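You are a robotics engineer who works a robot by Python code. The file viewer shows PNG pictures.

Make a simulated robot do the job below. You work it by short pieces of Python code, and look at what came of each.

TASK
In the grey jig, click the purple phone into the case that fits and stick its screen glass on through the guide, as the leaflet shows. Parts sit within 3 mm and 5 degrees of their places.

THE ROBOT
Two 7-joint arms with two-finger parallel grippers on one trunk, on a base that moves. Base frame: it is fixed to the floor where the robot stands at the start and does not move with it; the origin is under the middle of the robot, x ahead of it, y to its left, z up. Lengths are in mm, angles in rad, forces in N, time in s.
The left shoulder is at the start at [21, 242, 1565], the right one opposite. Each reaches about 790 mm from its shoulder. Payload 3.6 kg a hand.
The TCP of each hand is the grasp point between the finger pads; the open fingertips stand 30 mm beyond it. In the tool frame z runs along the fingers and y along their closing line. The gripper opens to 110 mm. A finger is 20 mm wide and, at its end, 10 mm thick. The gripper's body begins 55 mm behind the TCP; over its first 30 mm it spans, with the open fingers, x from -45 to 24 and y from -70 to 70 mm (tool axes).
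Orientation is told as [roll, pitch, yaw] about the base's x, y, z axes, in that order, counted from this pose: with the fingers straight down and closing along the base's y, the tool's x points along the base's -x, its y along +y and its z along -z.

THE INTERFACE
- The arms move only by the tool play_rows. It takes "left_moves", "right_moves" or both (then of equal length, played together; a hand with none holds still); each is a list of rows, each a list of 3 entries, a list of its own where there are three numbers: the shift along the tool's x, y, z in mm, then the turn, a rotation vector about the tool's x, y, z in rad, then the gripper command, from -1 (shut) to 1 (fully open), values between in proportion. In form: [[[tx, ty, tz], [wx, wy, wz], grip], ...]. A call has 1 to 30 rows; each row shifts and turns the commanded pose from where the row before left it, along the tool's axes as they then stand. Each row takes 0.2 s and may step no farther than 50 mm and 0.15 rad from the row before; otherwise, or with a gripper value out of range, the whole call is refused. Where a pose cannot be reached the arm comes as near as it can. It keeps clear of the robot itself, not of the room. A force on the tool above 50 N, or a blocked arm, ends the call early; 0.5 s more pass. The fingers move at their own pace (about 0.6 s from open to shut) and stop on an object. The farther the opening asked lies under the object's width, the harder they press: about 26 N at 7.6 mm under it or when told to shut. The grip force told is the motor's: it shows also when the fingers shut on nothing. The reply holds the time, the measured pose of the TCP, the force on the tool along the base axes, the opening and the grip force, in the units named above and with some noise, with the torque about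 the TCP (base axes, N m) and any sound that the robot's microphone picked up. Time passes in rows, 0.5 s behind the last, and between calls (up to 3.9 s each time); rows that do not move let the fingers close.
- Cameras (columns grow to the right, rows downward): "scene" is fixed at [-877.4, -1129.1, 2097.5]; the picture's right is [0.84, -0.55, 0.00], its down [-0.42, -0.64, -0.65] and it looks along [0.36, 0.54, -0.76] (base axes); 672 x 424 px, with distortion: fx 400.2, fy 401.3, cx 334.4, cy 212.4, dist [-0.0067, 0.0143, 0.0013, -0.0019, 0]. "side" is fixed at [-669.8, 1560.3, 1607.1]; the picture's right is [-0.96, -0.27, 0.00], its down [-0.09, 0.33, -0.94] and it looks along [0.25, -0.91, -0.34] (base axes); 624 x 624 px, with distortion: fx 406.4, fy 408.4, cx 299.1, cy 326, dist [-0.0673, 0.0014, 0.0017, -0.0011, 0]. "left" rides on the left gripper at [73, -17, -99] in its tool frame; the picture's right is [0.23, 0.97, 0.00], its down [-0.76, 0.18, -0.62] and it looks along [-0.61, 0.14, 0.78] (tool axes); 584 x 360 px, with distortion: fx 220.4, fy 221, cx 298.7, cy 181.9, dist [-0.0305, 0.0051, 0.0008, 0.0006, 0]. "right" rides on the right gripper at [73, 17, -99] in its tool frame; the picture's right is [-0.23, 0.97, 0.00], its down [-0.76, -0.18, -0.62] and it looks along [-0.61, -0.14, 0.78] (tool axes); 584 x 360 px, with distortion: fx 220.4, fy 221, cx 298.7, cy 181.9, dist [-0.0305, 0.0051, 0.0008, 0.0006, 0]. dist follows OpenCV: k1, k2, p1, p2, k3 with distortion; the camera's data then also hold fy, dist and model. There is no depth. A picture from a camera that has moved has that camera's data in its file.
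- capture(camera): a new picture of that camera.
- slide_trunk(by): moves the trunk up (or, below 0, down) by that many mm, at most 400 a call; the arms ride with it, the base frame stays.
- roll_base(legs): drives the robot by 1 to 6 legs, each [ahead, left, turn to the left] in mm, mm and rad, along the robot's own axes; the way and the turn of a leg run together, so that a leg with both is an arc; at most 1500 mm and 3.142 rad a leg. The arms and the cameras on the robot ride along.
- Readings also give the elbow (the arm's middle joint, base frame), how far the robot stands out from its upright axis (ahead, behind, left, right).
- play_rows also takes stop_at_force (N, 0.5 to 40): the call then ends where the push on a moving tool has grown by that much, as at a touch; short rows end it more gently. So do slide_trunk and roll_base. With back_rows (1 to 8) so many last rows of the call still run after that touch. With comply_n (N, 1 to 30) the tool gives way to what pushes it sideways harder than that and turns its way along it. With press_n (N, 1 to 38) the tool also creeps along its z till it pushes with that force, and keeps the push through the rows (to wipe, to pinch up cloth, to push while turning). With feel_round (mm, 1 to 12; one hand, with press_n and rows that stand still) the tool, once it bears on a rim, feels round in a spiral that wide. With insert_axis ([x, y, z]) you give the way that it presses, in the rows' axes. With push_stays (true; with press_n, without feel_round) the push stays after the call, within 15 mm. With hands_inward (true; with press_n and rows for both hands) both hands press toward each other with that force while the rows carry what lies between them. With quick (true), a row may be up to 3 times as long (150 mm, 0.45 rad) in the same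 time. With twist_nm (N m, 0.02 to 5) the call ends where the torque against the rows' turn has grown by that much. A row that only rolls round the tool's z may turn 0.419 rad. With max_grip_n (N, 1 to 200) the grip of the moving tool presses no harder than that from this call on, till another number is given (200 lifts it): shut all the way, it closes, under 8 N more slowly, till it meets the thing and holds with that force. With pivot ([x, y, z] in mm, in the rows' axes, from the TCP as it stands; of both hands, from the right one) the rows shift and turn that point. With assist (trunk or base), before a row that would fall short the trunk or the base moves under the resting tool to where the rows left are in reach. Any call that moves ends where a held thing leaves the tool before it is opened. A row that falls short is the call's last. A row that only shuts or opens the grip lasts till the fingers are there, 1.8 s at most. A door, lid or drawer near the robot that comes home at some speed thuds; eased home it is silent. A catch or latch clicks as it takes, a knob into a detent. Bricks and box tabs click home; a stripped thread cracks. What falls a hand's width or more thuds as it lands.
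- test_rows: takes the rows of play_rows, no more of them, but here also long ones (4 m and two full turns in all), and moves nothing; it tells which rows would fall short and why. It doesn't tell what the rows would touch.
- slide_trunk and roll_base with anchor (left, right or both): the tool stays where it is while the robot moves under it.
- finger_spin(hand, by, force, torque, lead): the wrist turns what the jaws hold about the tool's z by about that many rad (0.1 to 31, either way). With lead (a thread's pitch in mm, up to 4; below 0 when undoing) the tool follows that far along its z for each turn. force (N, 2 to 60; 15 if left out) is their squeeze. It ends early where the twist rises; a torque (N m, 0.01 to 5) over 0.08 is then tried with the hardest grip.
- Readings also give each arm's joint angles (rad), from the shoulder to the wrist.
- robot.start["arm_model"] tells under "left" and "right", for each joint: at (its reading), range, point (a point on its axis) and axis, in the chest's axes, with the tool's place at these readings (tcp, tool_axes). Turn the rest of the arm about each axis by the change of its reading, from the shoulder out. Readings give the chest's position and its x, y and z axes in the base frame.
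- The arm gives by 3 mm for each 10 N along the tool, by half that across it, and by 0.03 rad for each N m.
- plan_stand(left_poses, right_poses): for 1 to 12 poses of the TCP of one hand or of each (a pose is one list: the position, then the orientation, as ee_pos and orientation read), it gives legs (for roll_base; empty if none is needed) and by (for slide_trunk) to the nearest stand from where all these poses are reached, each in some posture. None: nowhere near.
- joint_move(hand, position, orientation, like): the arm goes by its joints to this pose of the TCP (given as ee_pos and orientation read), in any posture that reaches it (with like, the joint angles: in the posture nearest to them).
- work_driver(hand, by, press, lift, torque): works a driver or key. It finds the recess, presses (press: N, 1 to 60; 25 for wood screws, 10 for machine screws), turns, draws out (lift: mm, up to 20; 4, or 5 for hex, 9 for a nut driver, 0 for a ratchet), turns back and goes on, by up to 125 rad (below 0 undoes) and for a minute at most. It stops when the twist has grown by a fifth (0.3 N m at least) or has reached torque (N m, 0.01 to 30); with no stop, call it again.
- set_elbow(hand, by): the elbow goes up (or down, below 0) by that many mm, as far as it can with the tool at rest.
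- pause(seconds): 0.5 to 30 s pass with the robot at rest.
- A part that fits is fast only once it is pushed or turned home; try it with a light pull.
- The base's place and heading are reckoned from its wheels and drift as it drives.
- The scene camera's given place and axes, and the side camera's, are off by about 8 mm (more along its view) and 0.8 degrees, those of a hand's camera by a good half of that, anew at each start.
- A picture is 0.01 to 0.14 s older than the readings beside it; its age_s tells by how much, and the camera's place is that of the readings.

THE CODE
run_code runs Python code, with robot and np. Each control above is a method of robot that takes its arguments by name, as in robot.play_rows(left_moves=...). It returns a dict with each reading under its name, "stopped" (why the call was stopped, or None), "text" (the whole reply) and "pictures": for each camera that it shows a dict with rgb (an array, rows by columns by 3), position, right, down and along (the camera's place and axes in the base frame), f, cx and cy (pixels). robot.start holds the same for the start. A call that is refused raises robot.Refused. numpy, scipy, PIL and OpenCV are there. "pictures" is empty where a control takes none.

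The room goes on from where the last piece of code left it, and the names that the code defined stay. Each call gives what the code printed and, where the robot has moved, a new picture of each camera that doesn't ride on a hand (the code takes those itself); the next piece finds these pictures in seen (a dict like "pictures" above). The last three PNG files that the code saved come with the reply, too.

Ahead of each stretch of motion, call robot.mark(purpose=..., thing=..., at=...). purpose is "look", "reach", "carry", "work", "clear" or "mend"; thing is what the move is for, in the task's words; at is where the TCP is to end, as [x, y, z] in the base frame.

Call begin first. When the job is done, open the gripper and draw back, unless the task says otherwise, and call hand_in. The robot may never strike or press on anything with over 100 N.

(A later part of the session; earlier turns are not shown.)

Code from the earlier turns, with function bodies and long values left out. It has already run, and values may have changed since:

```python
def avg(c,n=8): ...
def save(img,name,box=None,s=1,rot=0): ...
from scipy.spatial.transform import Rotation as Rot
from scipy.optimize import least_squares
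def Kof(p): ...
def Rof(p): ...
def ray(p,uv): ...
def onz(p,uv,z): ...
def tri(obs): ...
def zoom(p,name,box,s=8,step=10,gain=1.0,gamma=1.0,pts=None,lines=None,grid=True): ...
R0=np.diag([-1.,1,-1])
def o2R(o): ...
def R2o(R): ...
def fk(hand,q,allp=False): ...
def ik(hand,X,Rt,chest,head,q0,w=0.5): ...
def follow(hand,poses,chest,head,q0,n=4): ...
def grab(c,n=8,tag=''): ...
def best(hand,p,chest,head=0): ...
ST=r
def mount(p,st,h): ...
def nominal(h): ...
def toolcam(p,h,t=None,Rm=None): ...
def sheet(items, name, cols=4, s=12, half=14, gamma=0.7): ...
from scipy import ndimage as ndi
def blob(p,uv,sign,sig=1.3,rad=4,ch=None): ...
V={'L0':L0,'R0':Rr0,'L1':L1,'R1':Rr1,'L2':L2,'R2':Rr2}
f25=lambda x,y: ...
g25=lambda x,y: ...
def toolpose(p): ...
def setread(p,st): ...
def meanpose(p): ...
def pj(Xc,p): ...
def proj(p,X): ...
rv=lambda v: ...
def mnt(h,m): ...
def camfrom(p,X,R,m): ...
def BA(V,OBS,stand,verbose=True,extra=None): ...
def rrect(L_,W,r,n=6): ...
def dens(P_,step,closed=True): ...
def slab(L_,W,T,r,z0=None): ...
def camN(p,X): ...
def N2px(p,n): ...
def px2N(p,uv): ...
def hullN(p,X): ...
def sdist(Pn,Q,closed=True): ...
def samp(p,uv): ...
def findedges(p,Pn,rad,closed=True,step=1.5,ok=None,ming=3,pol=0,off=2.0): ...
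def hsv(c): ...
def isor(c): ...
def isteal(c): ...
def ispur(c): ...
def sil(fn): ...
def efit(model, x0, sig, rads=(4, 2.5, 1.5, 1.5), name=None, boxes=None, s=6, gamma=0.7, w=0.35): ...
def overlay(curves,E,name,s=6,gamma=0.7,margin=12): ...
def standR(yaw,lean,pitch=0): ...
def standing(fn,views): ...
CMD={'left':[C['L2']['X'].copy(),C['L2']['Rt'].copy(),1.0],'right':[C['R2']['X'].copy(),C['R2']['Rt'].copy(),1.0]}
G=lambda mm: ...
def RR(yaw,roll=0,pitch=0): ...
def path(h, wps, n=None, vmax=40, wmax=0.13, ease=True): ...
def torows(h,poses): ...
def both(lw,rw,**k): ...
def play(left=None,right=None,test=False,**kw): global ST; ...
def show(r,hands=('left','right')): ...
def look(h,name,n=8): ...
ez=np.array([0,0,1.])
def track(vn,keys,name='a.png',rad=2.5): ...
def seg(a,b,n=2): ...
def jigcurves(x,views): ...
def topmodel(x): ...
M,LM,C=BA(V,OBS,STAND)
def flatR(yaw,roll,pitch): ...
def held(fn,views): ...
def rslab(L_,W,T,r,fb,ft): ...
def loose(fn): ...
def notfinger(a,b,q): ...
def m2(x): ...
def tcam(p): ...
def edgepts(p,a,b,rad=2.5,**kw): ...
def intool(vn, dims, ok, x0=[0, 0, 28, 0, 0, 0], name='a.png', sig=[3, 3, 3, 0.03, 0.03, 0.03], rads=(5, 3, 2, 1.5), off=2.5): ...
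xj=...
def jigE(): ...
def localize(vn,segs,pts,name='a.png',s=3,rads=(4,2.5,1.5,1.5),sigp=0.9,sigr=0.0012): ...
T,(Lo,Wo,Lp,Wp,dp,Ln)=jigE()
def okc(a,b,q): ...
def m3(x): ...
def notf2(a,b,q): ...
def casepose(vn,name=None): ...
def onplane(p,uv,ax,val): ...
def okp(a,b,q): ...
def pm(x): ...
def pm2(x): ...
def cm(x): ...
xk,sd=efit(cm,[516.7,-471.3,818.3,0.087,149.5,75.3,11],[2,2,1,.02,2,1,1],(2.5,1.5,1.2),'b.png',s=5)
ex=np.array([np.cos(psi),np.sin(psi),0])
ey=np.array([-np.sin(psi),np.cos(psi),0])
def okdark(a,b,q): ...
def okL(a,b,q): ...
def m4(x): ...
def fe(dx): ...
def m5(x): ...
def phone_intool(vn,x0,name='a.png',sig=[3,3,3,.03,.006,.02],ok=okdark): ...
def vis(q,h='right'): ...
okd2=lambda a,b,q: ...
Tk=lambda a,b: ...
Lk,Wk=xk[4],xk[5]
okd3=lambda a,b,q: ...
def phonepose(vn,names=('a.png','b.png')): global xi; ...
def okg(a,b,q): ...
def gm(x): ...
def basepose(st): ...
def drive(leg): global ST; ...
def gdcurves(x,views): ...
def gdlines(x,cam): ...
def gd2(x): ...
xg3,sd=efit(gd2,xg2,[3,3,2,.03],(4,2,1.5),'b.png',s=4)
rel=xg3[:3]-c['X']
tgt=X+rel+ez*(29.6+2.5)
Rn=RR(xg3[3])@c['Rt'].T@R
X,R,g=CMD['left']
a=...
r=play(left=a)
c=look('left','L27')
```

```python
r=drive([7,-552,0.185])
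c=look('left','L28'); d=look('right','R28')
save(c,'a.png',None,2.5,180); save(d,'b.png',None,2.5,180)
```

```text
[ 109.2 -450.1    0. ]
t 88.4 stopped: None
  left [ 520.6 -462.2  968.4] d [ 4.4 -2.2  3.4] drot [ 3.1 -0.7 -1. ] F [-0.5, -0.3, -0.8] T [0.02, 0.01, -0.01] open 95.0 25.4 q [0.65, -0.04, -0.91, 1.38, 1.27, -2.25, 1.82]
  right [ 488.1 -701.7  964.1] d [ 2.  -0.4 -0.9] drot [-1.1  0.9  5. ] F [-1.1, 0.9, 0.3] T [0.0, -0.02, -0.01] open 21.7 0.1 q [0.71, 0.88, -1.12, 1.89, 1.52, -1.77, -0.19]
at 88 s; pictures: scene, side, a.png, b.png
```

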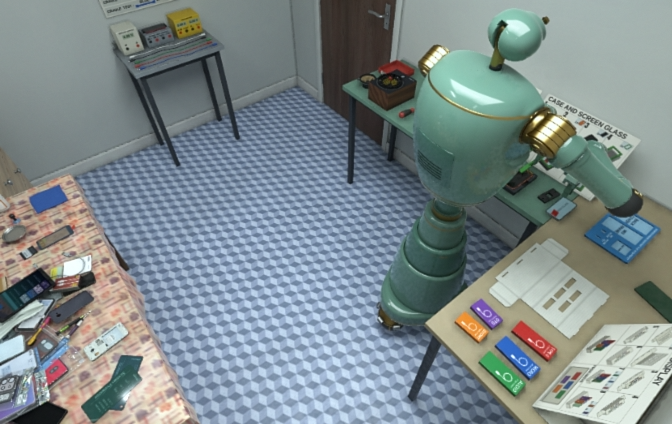

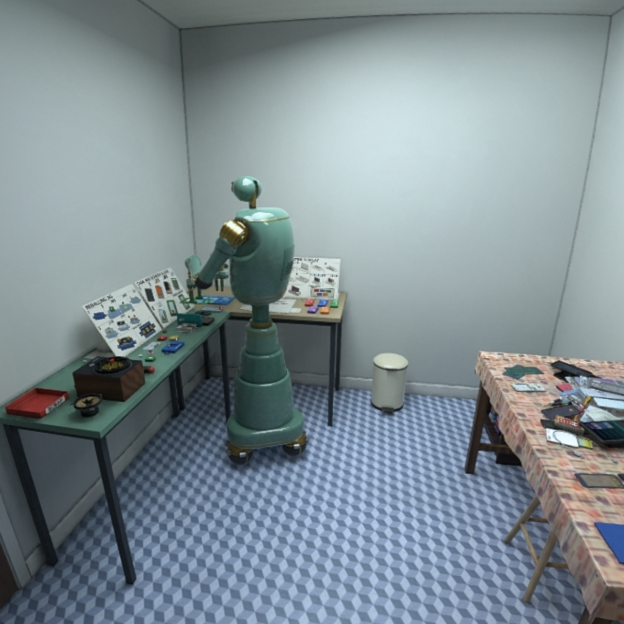

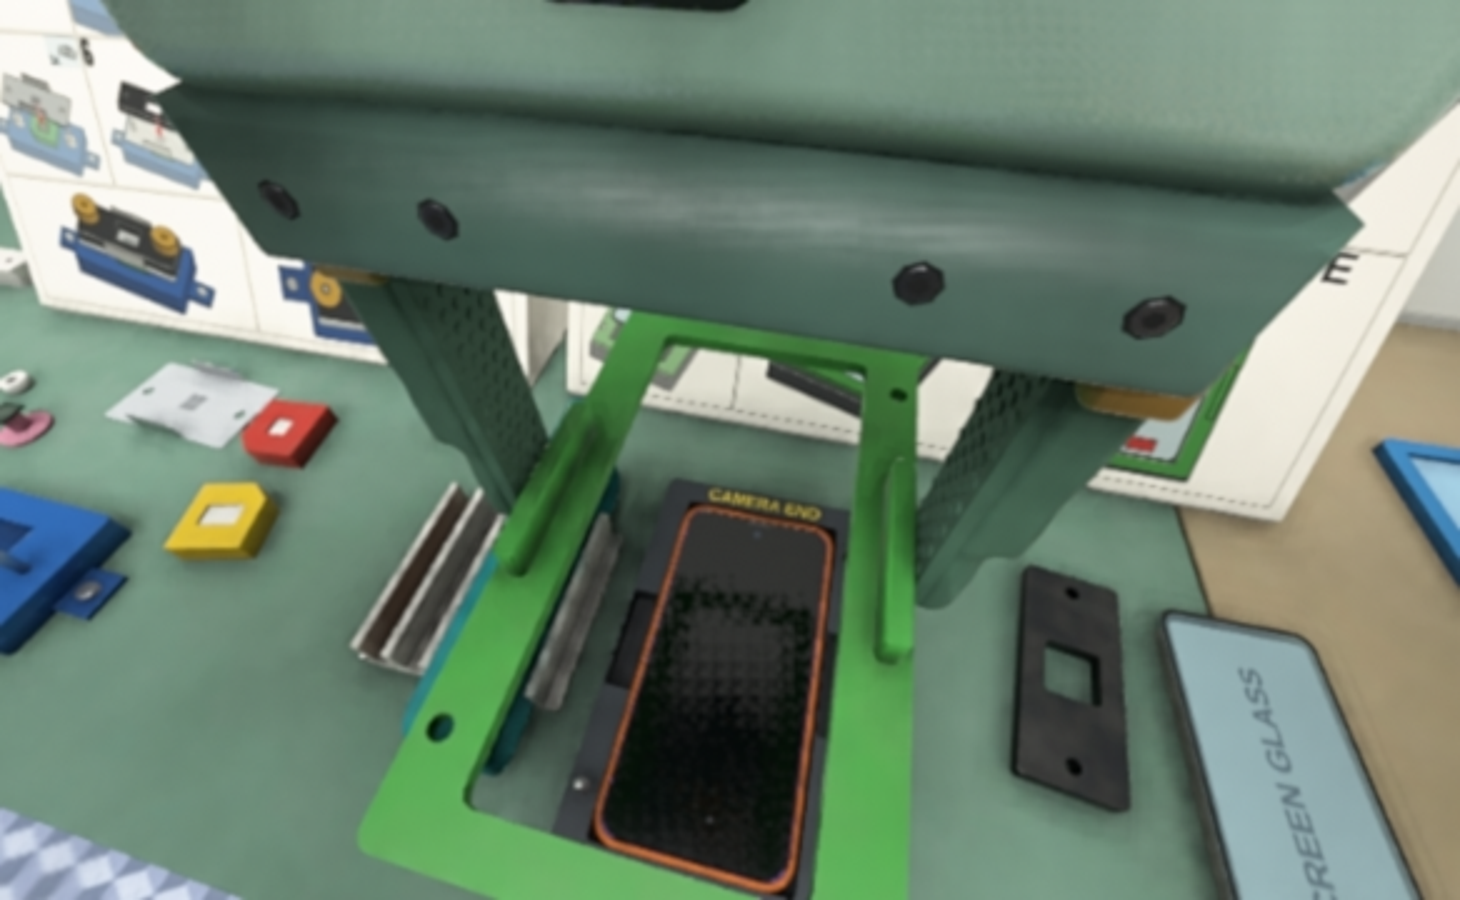

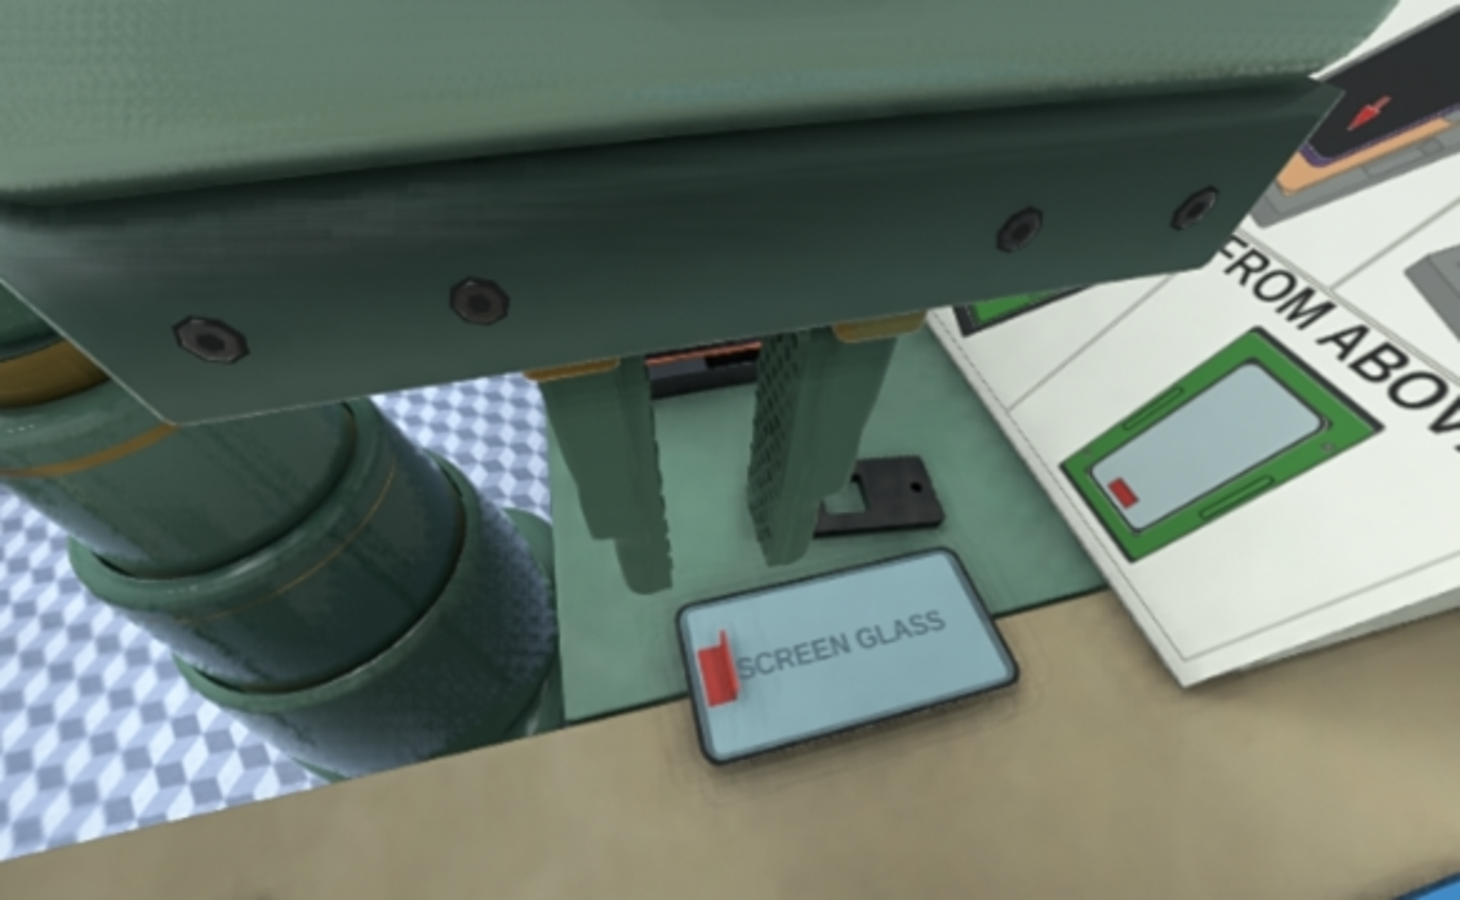

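```python
c=C['L28']
ob={'hole1':(f25(1074,766),-1,1.6),'hole2':(f25(1071,593),-1,1.3),'pin1':(f25(579,783),1,1.3),'rchip':(f25(281,427),1,2.2),'sth1':(f25(240,416),-1,1.2),'sth2':(f25(149,390),-1,1.2),'stc':(f25(192,402),-1,2.2),'ychip':(f25(220,515),1,3.5),'wnut':(f25(14,381),-1,1.0)}
ob={k:blob(c,u,s_,sg_,1.5,ch=2 if 'chip' in k else None) for k,(u,s_,sg_) in ob.items()}
sheet([(c,u,k) for k,u in ob.items()],'b.png',cols=5,s=10,half=11)
X0,Rt0=meanpose(V['L28']); cc=np.array([500,-450,0.])
def f(x):
    Rz=rv([0,0,x[2]]); cam=camfrom(V['L28'],Rz@(X0-cc)+cc+[x[0],x[1],0],Rz@Rt0,M['left'])
    return np.concatenate([proj(cam,LM[k])[0]-u for k,u in ob.items()])
so=least_squares(f,[0,0,0],loss='soft_l1'); DR=so.x; print(DR*[1,1,1000],so.fun)
def tomap(X,R):
    Rz=rv([0,0,DR[2]]); return Rz@(np.array(X)-cc)+cc+[DR[0],DR[1],0],Rz@R
def tobase(X): return rv([0,0,-DR[2]])@(np.array(X)-cc-[DR[0],DR[1],0])+cc
_mp=meanpose
def meanpose(p):
    X,R=_mp(p); return tomap(X,R) if p.get('drift') else (X,R)
for v in('L28','R28'): V[v]['drift']=True; C[v]=camfrom(V[v],*meanpose(V[v]),M[V[v]['cam']])
def look(h,name,n=8):
    p=grab(h,n,name); setread(p,ST); p['drift']=True; V[name]=p
    C[name]=camfrom(p,*meanpose(p),M[h]); return C[name]
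def show(r,hands=('left','right')):
    print('t',r['time'],'stopped:',r['stopped'])
    for h in hands:
        X,R=tomap(r[h+'_ee_pos'],o2R(r[h+'_orientation']))
        print(' ',h,X,'d',X-CMD[h][0],'drot',Rot.from_matrix(R@CMD[h][1].T).as_rotvec()*1000,'F',r[h+'_contact_force'],'T',r[h+'_wrist_torque'],'open',r[h+'_opening'],r[h+'_finger_force'],'q',np.round(r[h+'_joint angles'],2).tolist())
    known=('time','left_','right_','trunk travel','robot x','stands out','chest ','left joints','right joints','stopped')
    for l in r['text'].split('\n'):
        if not l.startswith(known) or 'mean' in l: print('  >>',l)
c=localize('L28',[],list(ob.items()),None)
for h,v in(('left','L28'),('right','R28')):
    Xc,Rc=tomap(CMD[h][0],CMD[h][1]); CMD[h]=[C[v]['X'].copy(),Rot.from_matrix([Rc,C[v]['Rt']]).mean().as_matrix(),CMD[h][2]]; print(h,CMD[h][0],R2o(CMD[h][1]))
def guide_intool(vn,x0,name='a.png'):
    p=V[vn]; cam=camfrom(p,np.zeros(3),R0,M['left']); Lo,Wo,Lw,Ww=167.0,102.7,143.7,69.6
    def m(x):
        Tg=lambda a,b:seg(a,b)@flatR(*x[3:6]).T+x[:3]
        S_=[Tg([-78,Wo/2,0],[-28,Wo/2,0]),Tg([40,Wo/2,0],[72,Wo/2,0]),Tg([-70,-Wo/2,0],[-28,-Wo/2,0]),Tg([40,-Wo/2,0],[72,-Wo/2,0]),Tg([-Lo/2,28,0],[-Lo/2,45,0]),Tg([-Lw/2,-20,0],[-Lw/2,30,0]),Tg([-65,-Ww/2,0],[60,-Ww/2,0]),Tg([-65,Ww/2,0],[60,Ww/2,0]),Tg([Lw/2,-30,0],[Lw/2,30,0])]
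        return [(cam,camN(cam,s_),False,dict(ming=2)) for s_ in S_]
    x,sd=efit(m,x0,[3,3,3,.02,.02,.02],(3,2,1.2),name,s=4); print('guide in tool',np.round(x*[1,1,1,1000,1000,1000],2).tolist())
    hs=[]
    for hp,sg_ in (([-60,45,0],3),([60,-45,0],1.6)):
        P_=flatR(*x[3:6])@hp+x[:3]; u=blob(p,proj(cam,P_)[0],-1,sg_,2.5,ch=1); Q=onz(cam,u,P_[2]); hs.append(Q); print(' hole',np.round(flatR(*x[3:6]).T@(Q-x[:3]),2).tolist())
    return x
xgi=guide_intool('L26',[0,0,-32,0,0,0]); xgi2=guide_intool('L28',xgi,None)
```

```text
[ -8.1  -2.9 -15.6] [ 0.  -0.  -0.2  0.2 -0.1 -0.2  0.1  0.2  0.3 -0.1  0.2  0.3  0.2 -0.  -0.2  0.1 -0.2  0.1]
L28 corr [-0.  -0.   0.1  0.  -0.1 -0. ] n [] edge res [] pt res [array([ 0.1, -0. ]), array([-0.1,  0.2]), array([-0.1, -0.2]), array([0.1, 0.1]), array([ 0.2, -0.2]), array([0.1, 0.3]), array([ 0.2, -0.1]), array([-0.2,  0. ]), array([-0.3,  0. ])]
  tool [ 511.9 -465.4  968.3] [ 2.  -1.8 82.8]
left [ 511.9 -465.4  968.3] [ 0.  -0.   0.1]
right [ 476.2 -704.7  963.6] [0.  0.  1.7]
n [74, 21, 58, 21, 25, 73, 132, 120, 48] med |res| 0.10
guide in tool [0.14, 0.24, -31.66, -2.57, -10.3, 5.28]
 hole [-60.22, 44.87, -0.0]
 hole [60.3, -45.3, -0.0]
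n [74, 20, 58, 18, 25, 73, 131, 83, 48] med |res| 0.16
guide in tool [0.32, 0.46, -31.61, -1.61, -20.2, 4.64]
 hole [-60.41, 45.42, 0.01]
 hole [59.82, -45.63, -0.01]
at 88 s; pictures: b.png, a.png
```

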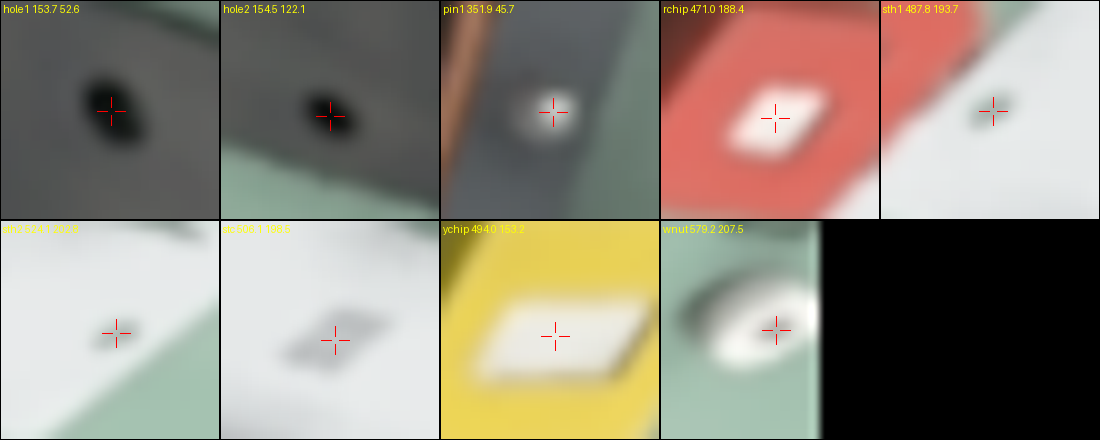

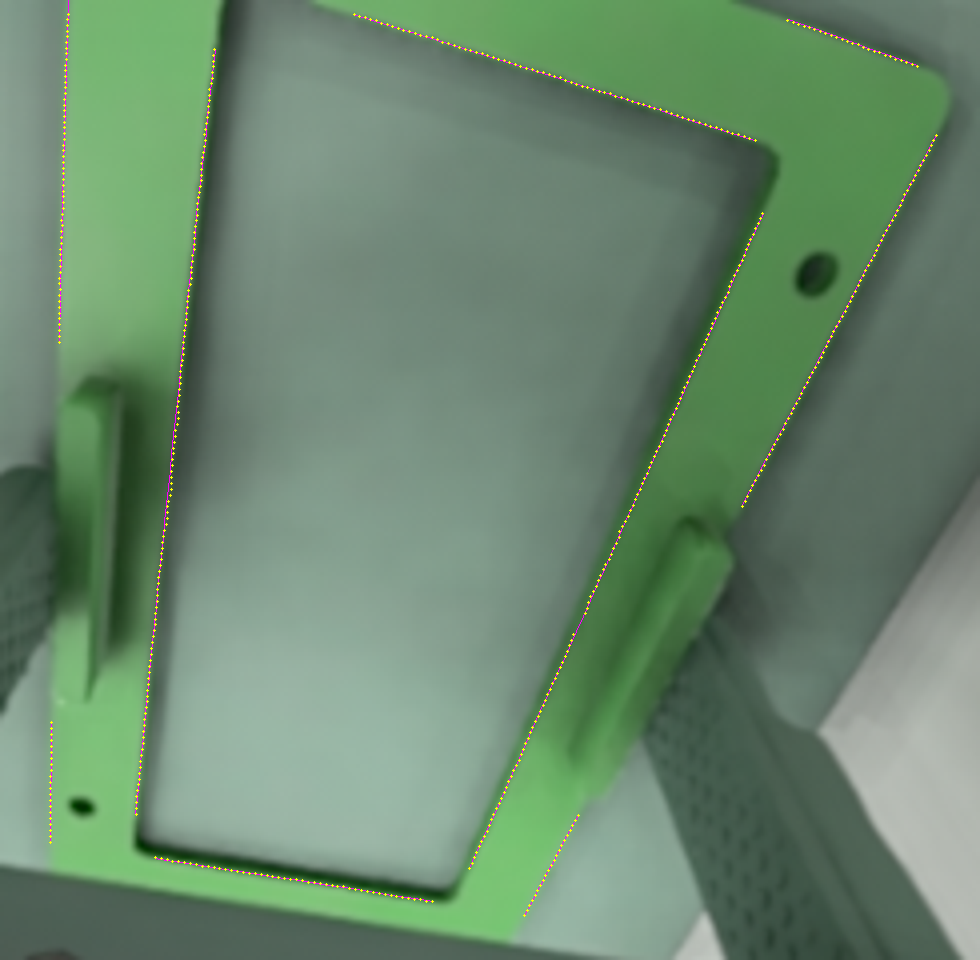

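```python
X,R,g=CMD['left']
robot.mark(purpose='carry',thing='guide',at=tobase([516.9,-471.5,854]).tolist())
hov=np.array([516.8,-471.6,869.])
a=path('left',[(hov+ez*35,RR(0.091),g),(hov,RR(0.091),g)],vmax=28)
r=play(left=a,test=True)
if 'every row' in r['text']:
    play(left=a)
    c=look('left','L29'); save(c,'a.png',None,2.5,180)
```

```text
every row is in reach
t 89.9 stopped: None
  left [ 514.9 -471.8  868.1] d [-1.9 -0.2 -0.9] drot [-1.7 -3.2 -0.6] F [0.2, -0.1, -0.7] T [0.0, 0.0, 0.0] open 95.0 24.7 q [0.64, -0.1, -1.01, 1.01, 0.99, -1.74, 1.5]
  right [ 475.9 -703.1  964.5] d [-0.4  1.5  0.9] drot [-3.   0.7  2.9] F [0.0, -0.1, -0.4] T [0.0, -0.02, 0.01] open 21.7 0.0 q [0.71, 0.88, -1.12, 1.89, 1.52, -1.77, -0.19]
at 90 s; pictures: scene, side, a.png
```

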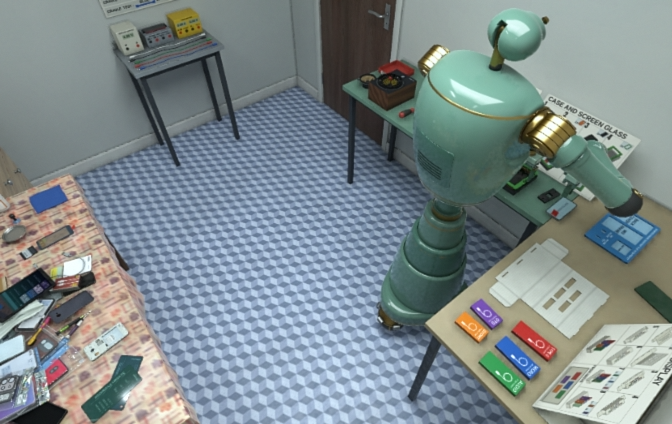

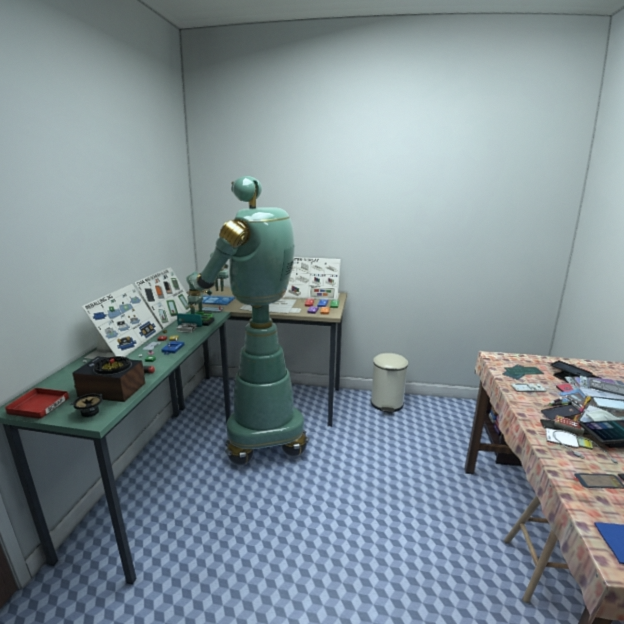

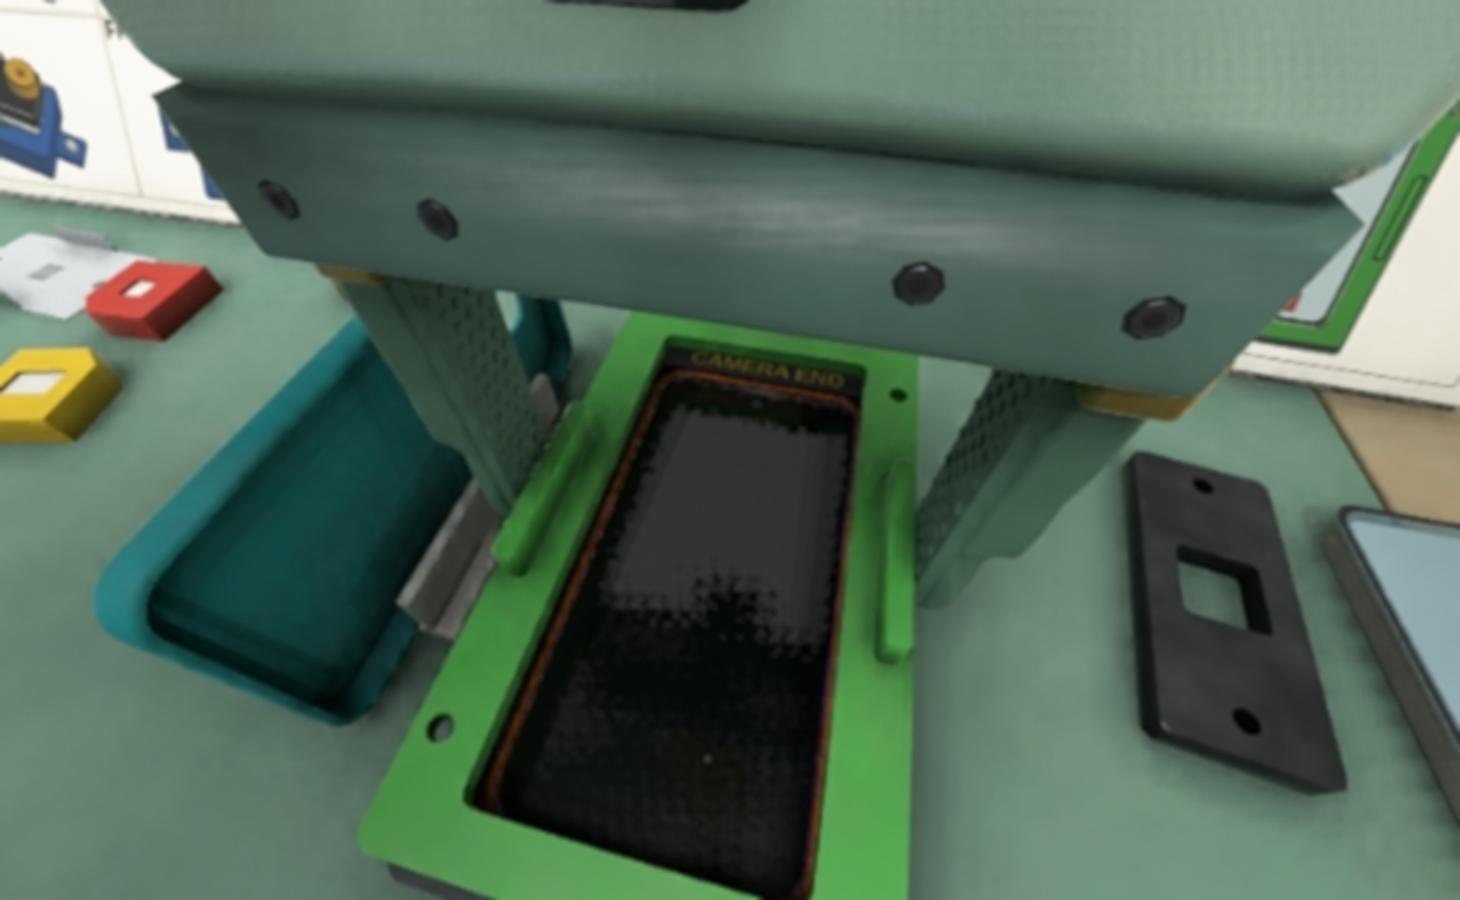

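```python
t21=track('L21',['ynut','gchip','sth2','stc','wnut','wb1','wb2','pin2'],'c.png'); localize('L21',[T([-10-15,-Wo/2,0],[-45,-Wo/2,0]),T([25,-Wo/2,0],[45,-Wo/2,0]),T([Lo/2,30,0],[Lo/2,Wo/2-5,0])],list(t21.items()),None)
def cm2(x):
    o=rrect(xk[4],xk[5],xk[6],10); X=np.c_[o,np.zeros(len(o))]@rv([0,0,x[3]]).T+x[:3]
    return [(C[v],hullN(C[v],X),True,dict(ok=lambda a,b,q:isor(a),off=1.0,pol=-1)) for v in ['L28']]
xk2,sd=efit(cm2,[516.2,-470.9,817.8,0.088],[2,2,.3,.02],(2,1.5,1.2),'b.png',s=5); print('case now',xk2*[1,1,1,1000])
Tk=lambda a,b:seg(a,b)@rv([0,0,xk2[3]]).T+xk2[:3]
def guidepose(vn):
    tt=track(vn,['hole1','hole2','rchip','stc'],'c.png',rad=4)
    c=localize(vn,[T([-Lo/2,25,0],[-Lo/2,45,0])],list(tt.items()),None)
    Rw=c['Rt']@R0.T; gw=c['X']+Rw@xgi[:3]; Rj=rv([0,0,xj[3]])
    print('guide in jig frame',np.round(Rj.T@(gw-xj[:3]),2).tolist(),Rot.from_matrix(Rj.T@Rw@flatR(xgi[3],0,0)).as_euler('xyz')*1000)
    for hp,k in (([-60,45,0],'pin1'),([60,-45,0],'pin2')):
        print(k,np.round(Rj.T@(gw+Rw@flatR(xgi[3],0,0)@hp-LM[k]),2).tolist())
    o=rrect(Lk,Wk,xk[6],10); Xk=np.c_[o,np.zeros(len(o))]@rv([0,0,xk2[3]]).T+xk2[:3]
    zoom(c,'a.png',(205,0,450,240),5,gamma=0.5,lines=[proj(c,dens(Xk,3))],pts=proj(c,[LM['pin1'],LM['pin2']]),grid=False)
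guidepose('L29')
```

```text
L21 corr [ 0.3  0.2 -0.1 -0.3 -0.5  0.2] n [7, 20, 14] edge res [0.1, 0.01, 0.09] pt res [array([-0.1, -0.1]), array([-0.5,  0.1]), array([ 0.2, -0.1]), array([-0.,  0.]), array([ 0.2, -0.1]), array([ 0.1, -0.2]), array([ 0.1, -0. ]), array([-0.3, -0.1])]
  tool [ 495.1 -285.3  965.1] [ 2.  -1.  89.4]
n [289] med |res| 0.10
case now [ 516.6 -470.7  818.    90.4]
L29 corr [-1.4  0.8  0.4  0.1 -0.3 -0.5] n [20] edge res [-0.1] pt res [array([1.8, 5.5]), array([-0. ,  2.5]), array([-1.9,  1.4]), array([-2.1,  1.5])]
  tool [ 513.7 -470.5  868.5] [-1.8 -3.7 90.5]
guide in jig frame [-2.94, 1.31, 18.92] [-1.8 -3.7 -1.2]
pin1 [-2.62, 1.35, 8.19]
pin2 [-2.94, 1.25, 8.46]
at 90 s; pictures: b.png, c.png, a.png
```

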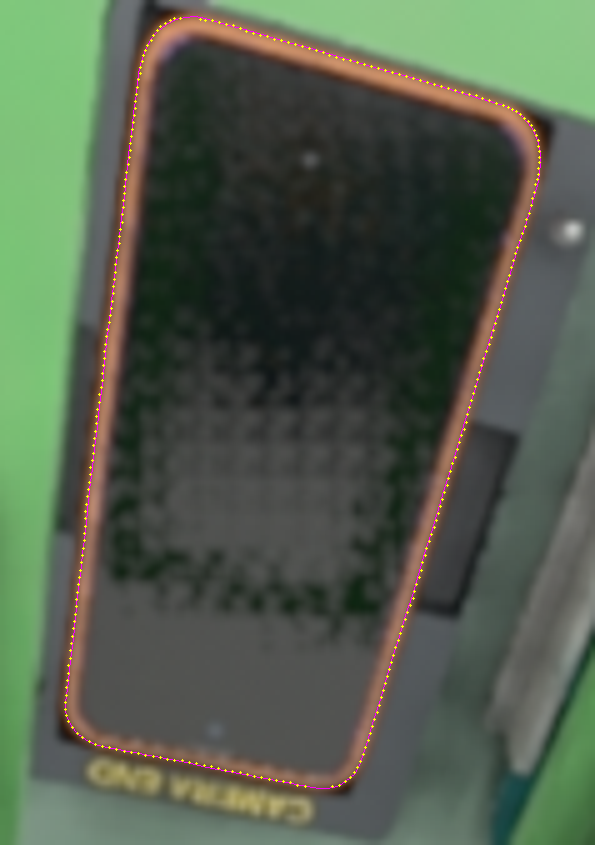

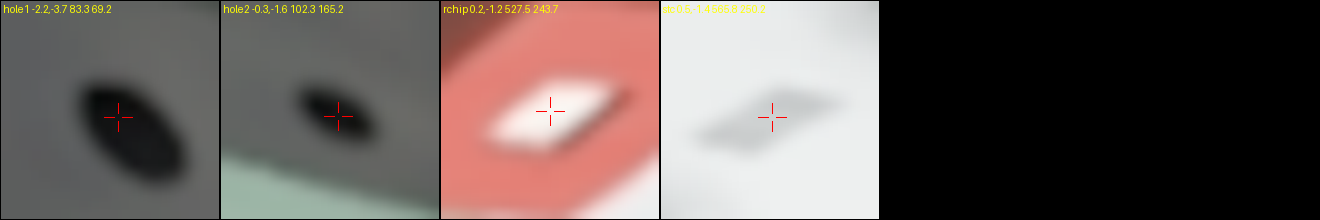

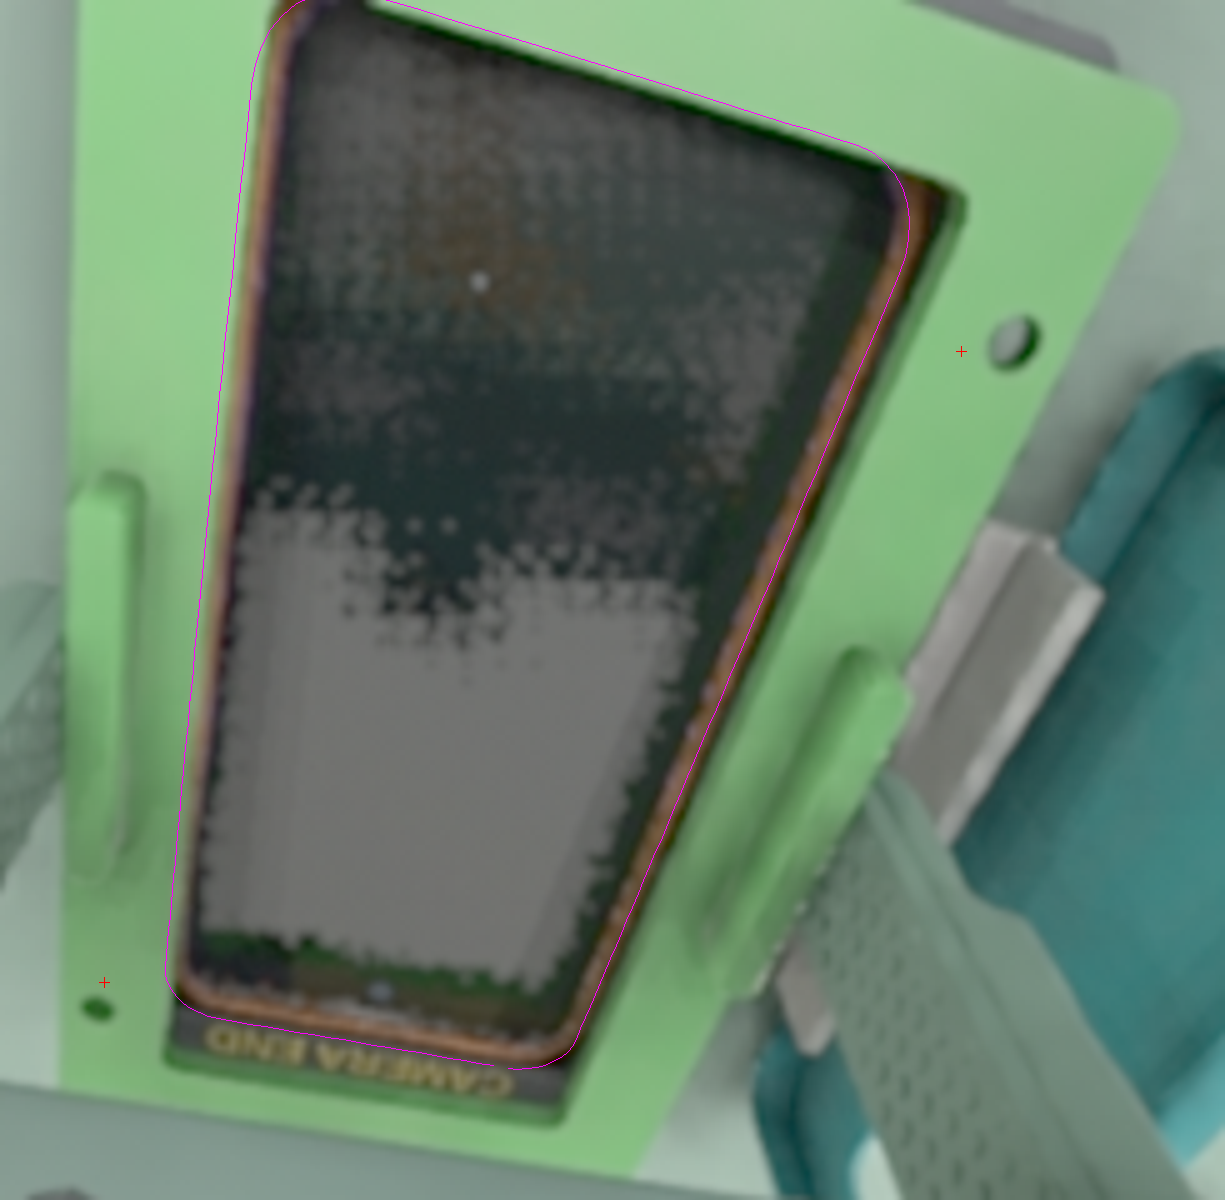

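```python
def centroid(p,uv,R_=9,sign=-1,ch=None):
    g=np.asarray(p['rgb'],float); g=g.mean(2) if ch is None else g[:,:,ch]
    u0,v0=int(round(uv[0])),int(round(uv[1])); w=sign*g[max(0,v0-R_):v0+R_+1,max(0,u0-R_):u0+R_+1]
    bg=np.percentile(w,35); pk=np.percentile(w,97); s=np.clip((w-bg)/(pk-bg),0,1); lab,n=ndi.label(s>0.5)
    cy_,cx_=v0-max(0,v0-R_),u0-max(0,u0-R_)
    k=min(range(1,n+1),key=lambda k:np.hypot(*(np.array(ndi.center_of_mass(lab==k))-[cy_,cx_]))-0.05*(lab==k).sum())
    m=ndi.binary_dilation(lab==k,iterations=1); y,x=ndi.center_of_mass(np.clip((s-0.25)/0.5,0,1)*m)
    return (x+max(0,u0-R_),y+max(0,v0-R_))
def guidepose(vn,ins=0.95):
    p=C[vn]
    tt={'hole1':centroid(p,proj(p,LM['hole1'])[0],11),'hole2':centroid(p,proj(p,LM['hole2'])[0],8),'rchip':centroid(p,proj(p,LM['rchip'])[0],12,1,2)}
    sheet([(p,u,k) for k,u in tt.items()],'c.png',cols=5,s=10,half=11)
    c=localize(vn,[],list(tt.items()),None)
    # rim ridge (brightest red) against the model's mid-rim line
    Rk=rv([0,0,xk2[3]])
    for nm,s_,ax in [('left near',Tk([-55,Wk/2-ins,.3],[-5,Wk/2-ins,.3]),1),('left far',Tk([5,Wk/2-ins,.3],[60,Wk/2-ins,.3]),1),('far',Tk([Lk/2-ins,-24,.3],[Lk/2-ins,24,.3]),0)]:
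        Pm=np.linspace(s_[0],s_[1],25); off=np.arange(-3,3.01,.1); d_=Rk[:,ax]
        prof=np.array([samp(c,proj(c,Pm+o*d_)).mean(0) for o in off]); print('  rim',nm,'offset %.2f'%off[(prof[:,0]-prof[:,1]*0.6).argmax()])
    Rw=c['Rt']@R0.T; gw=c['X']+Rw@xgi[:3]; Rj=rv([0,0,xj[3]])
    print('guide in jig frame',np.round(Rj.T@(gw-xj[:3]),2).tolist(),Rot.from_matrix(Rj.T@Rw@flatR(xgi[3],0,0)).as_euler('xyz')*1000)
    for hp,k in (([-60,45,0],'pin1'),([60,-45,0],'pin2')):
        print(k,np.round(Rj.T@(gw+Rw@flatR(xgi[3],0,0)@hp-LM[k]),2).tolist())
    o=rrect(Lk,Wk,xk[6],10); Xk=np.c_[o,np.zeros(len(o))]@Rk.T+xk2[:3]
    zoom(c,'a.png',(205,0,450,240),5,gamma=0.5,lines=[proj(c,dens(Xk,3)),proj(c,dens(T([-Lo/2,10,0],[-Lo/2,50,0]),3,False))],pts=proj(c,[LM['pin1'],LM['pin2']]),grid=False)
C['L29']=camfrom(V['L29'],*meanpose(V['L29']),M['left']); guidepose('L29')
```

```text
L29 corr [ 1.1  0.5  0.5  0.1 -0.2  0.1] n [] edge res [] pt res [array([ 0.1, -0. ]), array([-0.1,  0.3]), array([-0. ,  0.1])]
  tool [ 516.3 -470.8  868.6] [-1.8 -3.7 91. ]
  rim left near offset -0.20
  rim left far offset -0.40
  rim far offset -0.90
guide in jig frame [-0.45, 0.81, 19.05] [-1.8 -3.7 -0.7]
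pin1 [-0.16, 0.81, 8.32]
pin2 [-0.44, 0.79, 8.59]
at 90 s; pictures: c.png, a.png
```

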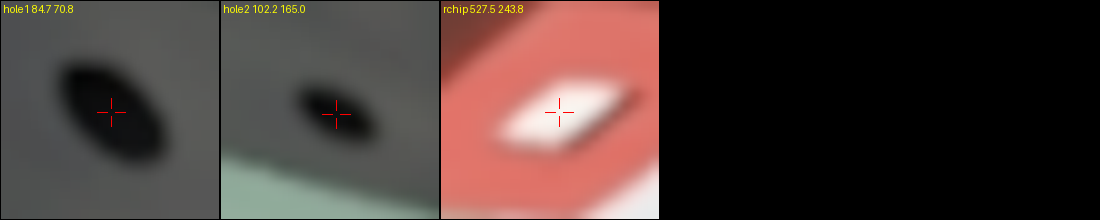

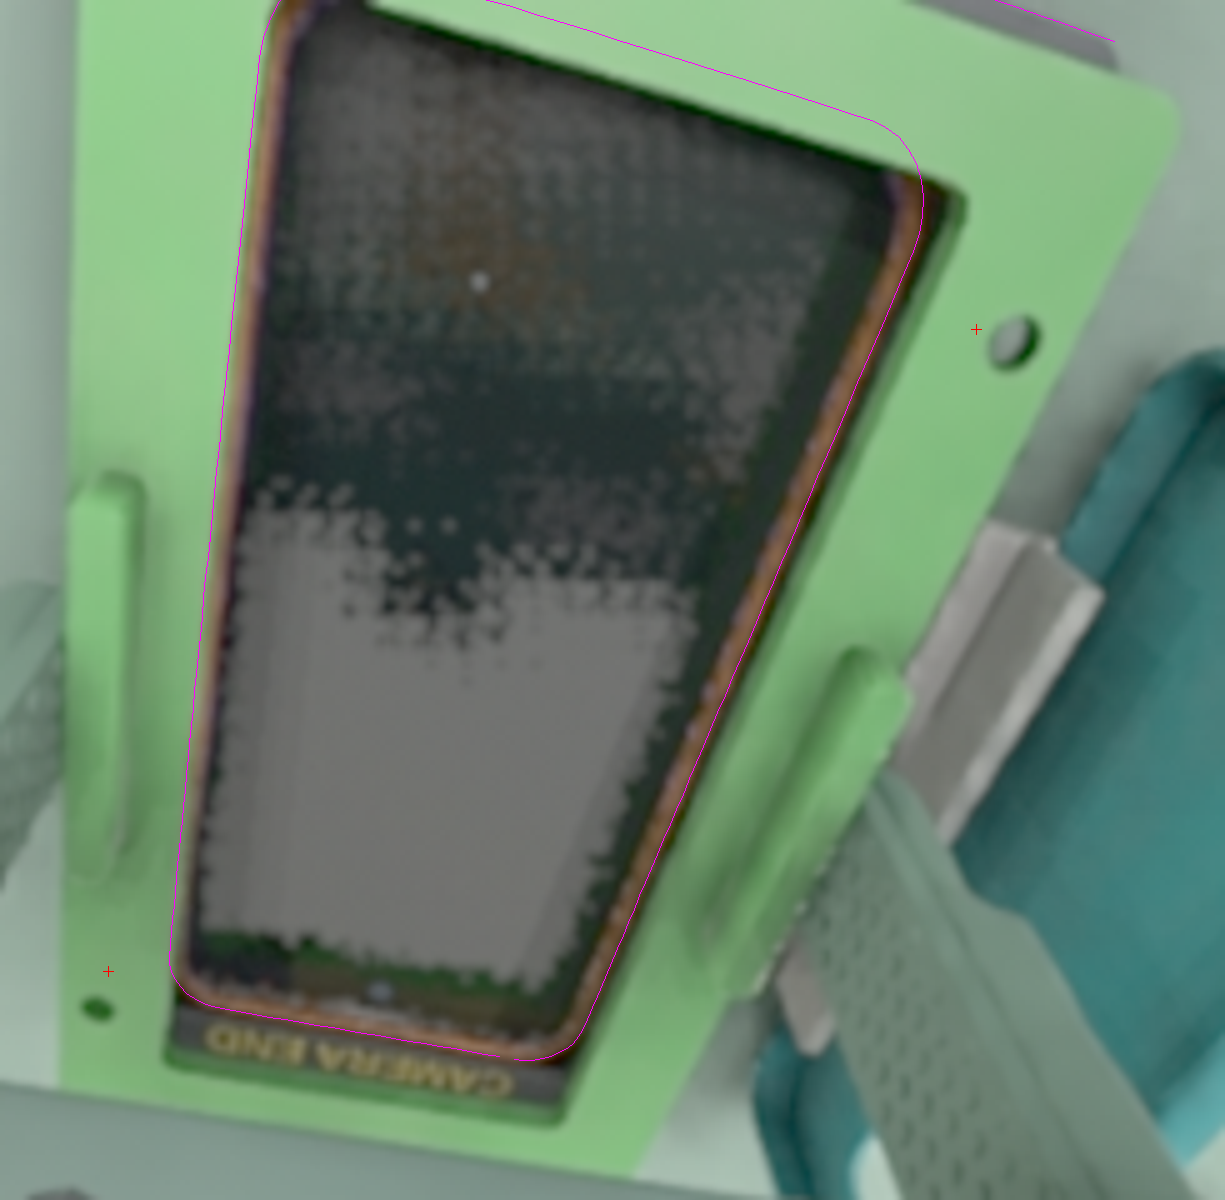

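```python
X,R,g=CMD['left']; X1=X+0.3*ex-0.8*ey; Rn=rv([0.001,0.002,0.0005])@R
a=[(X1-ez*dz,Rn,g) for dz in (1.5,3.5,5.5,7.5,10,12.5,14.5,16,17.2)]
r=play(left=a,stop_at_force=4)
c=look('left','L30'); save(c,'b.png',None,2.5,180); guidepose('L30')
```

```text
t 92.2 stopped: stopped in row 9 (left hand): the force on the tool changed by as much as was asked; the commanded pose now lies on the row's line, as far along as the tool got
  left [ 518.1 -471.3  854.8] d [0.9 1.1 3. ] drot [ 3.6  2.4 -1.1] F [-1.5, 1.3, -0.3] T [0.01, 0.0, 0.05] open 95.0 24.9 q [0.65, -0.13, -1.02, 0.92, 0.97, -1.67, 1.46]
  right [ 475.7 -703.1  964.5] d [-0.6  1.6  0.9] drot [-3.   0.7  2.9] F [-0.3, 0.9, 0.2] T [0.02, -0.01, 0.0] open 21.7 0.0 q [0.71, 0.88, -1.12, 1.89, 1.52, -1.77, -0.19]
L30 corr [ 0.6 -0.4  0.5 -0.2 -0.2 -0.2] n [] edge res [] pt res [array([ 0.1, -0.1]), array([-0.1,  0.2]), array([-0.1,  0.1])]
  tool [ 517.6 -471.8  854.9] [ 4.1  3.  91.1]
  rim left near offset -2.90
  rim left far offset -0.60
  rim far offset -2.10
guide in jig frame [0.53, -0.13, 5.32] [ 4.1  3.  -0.6]
pin1 [0.81, -0.13, -4.74]
pin2 [0.55, -0.14, -5.8]
at 92 s; pictures: scene, side, b.png, c.png, a.png
```

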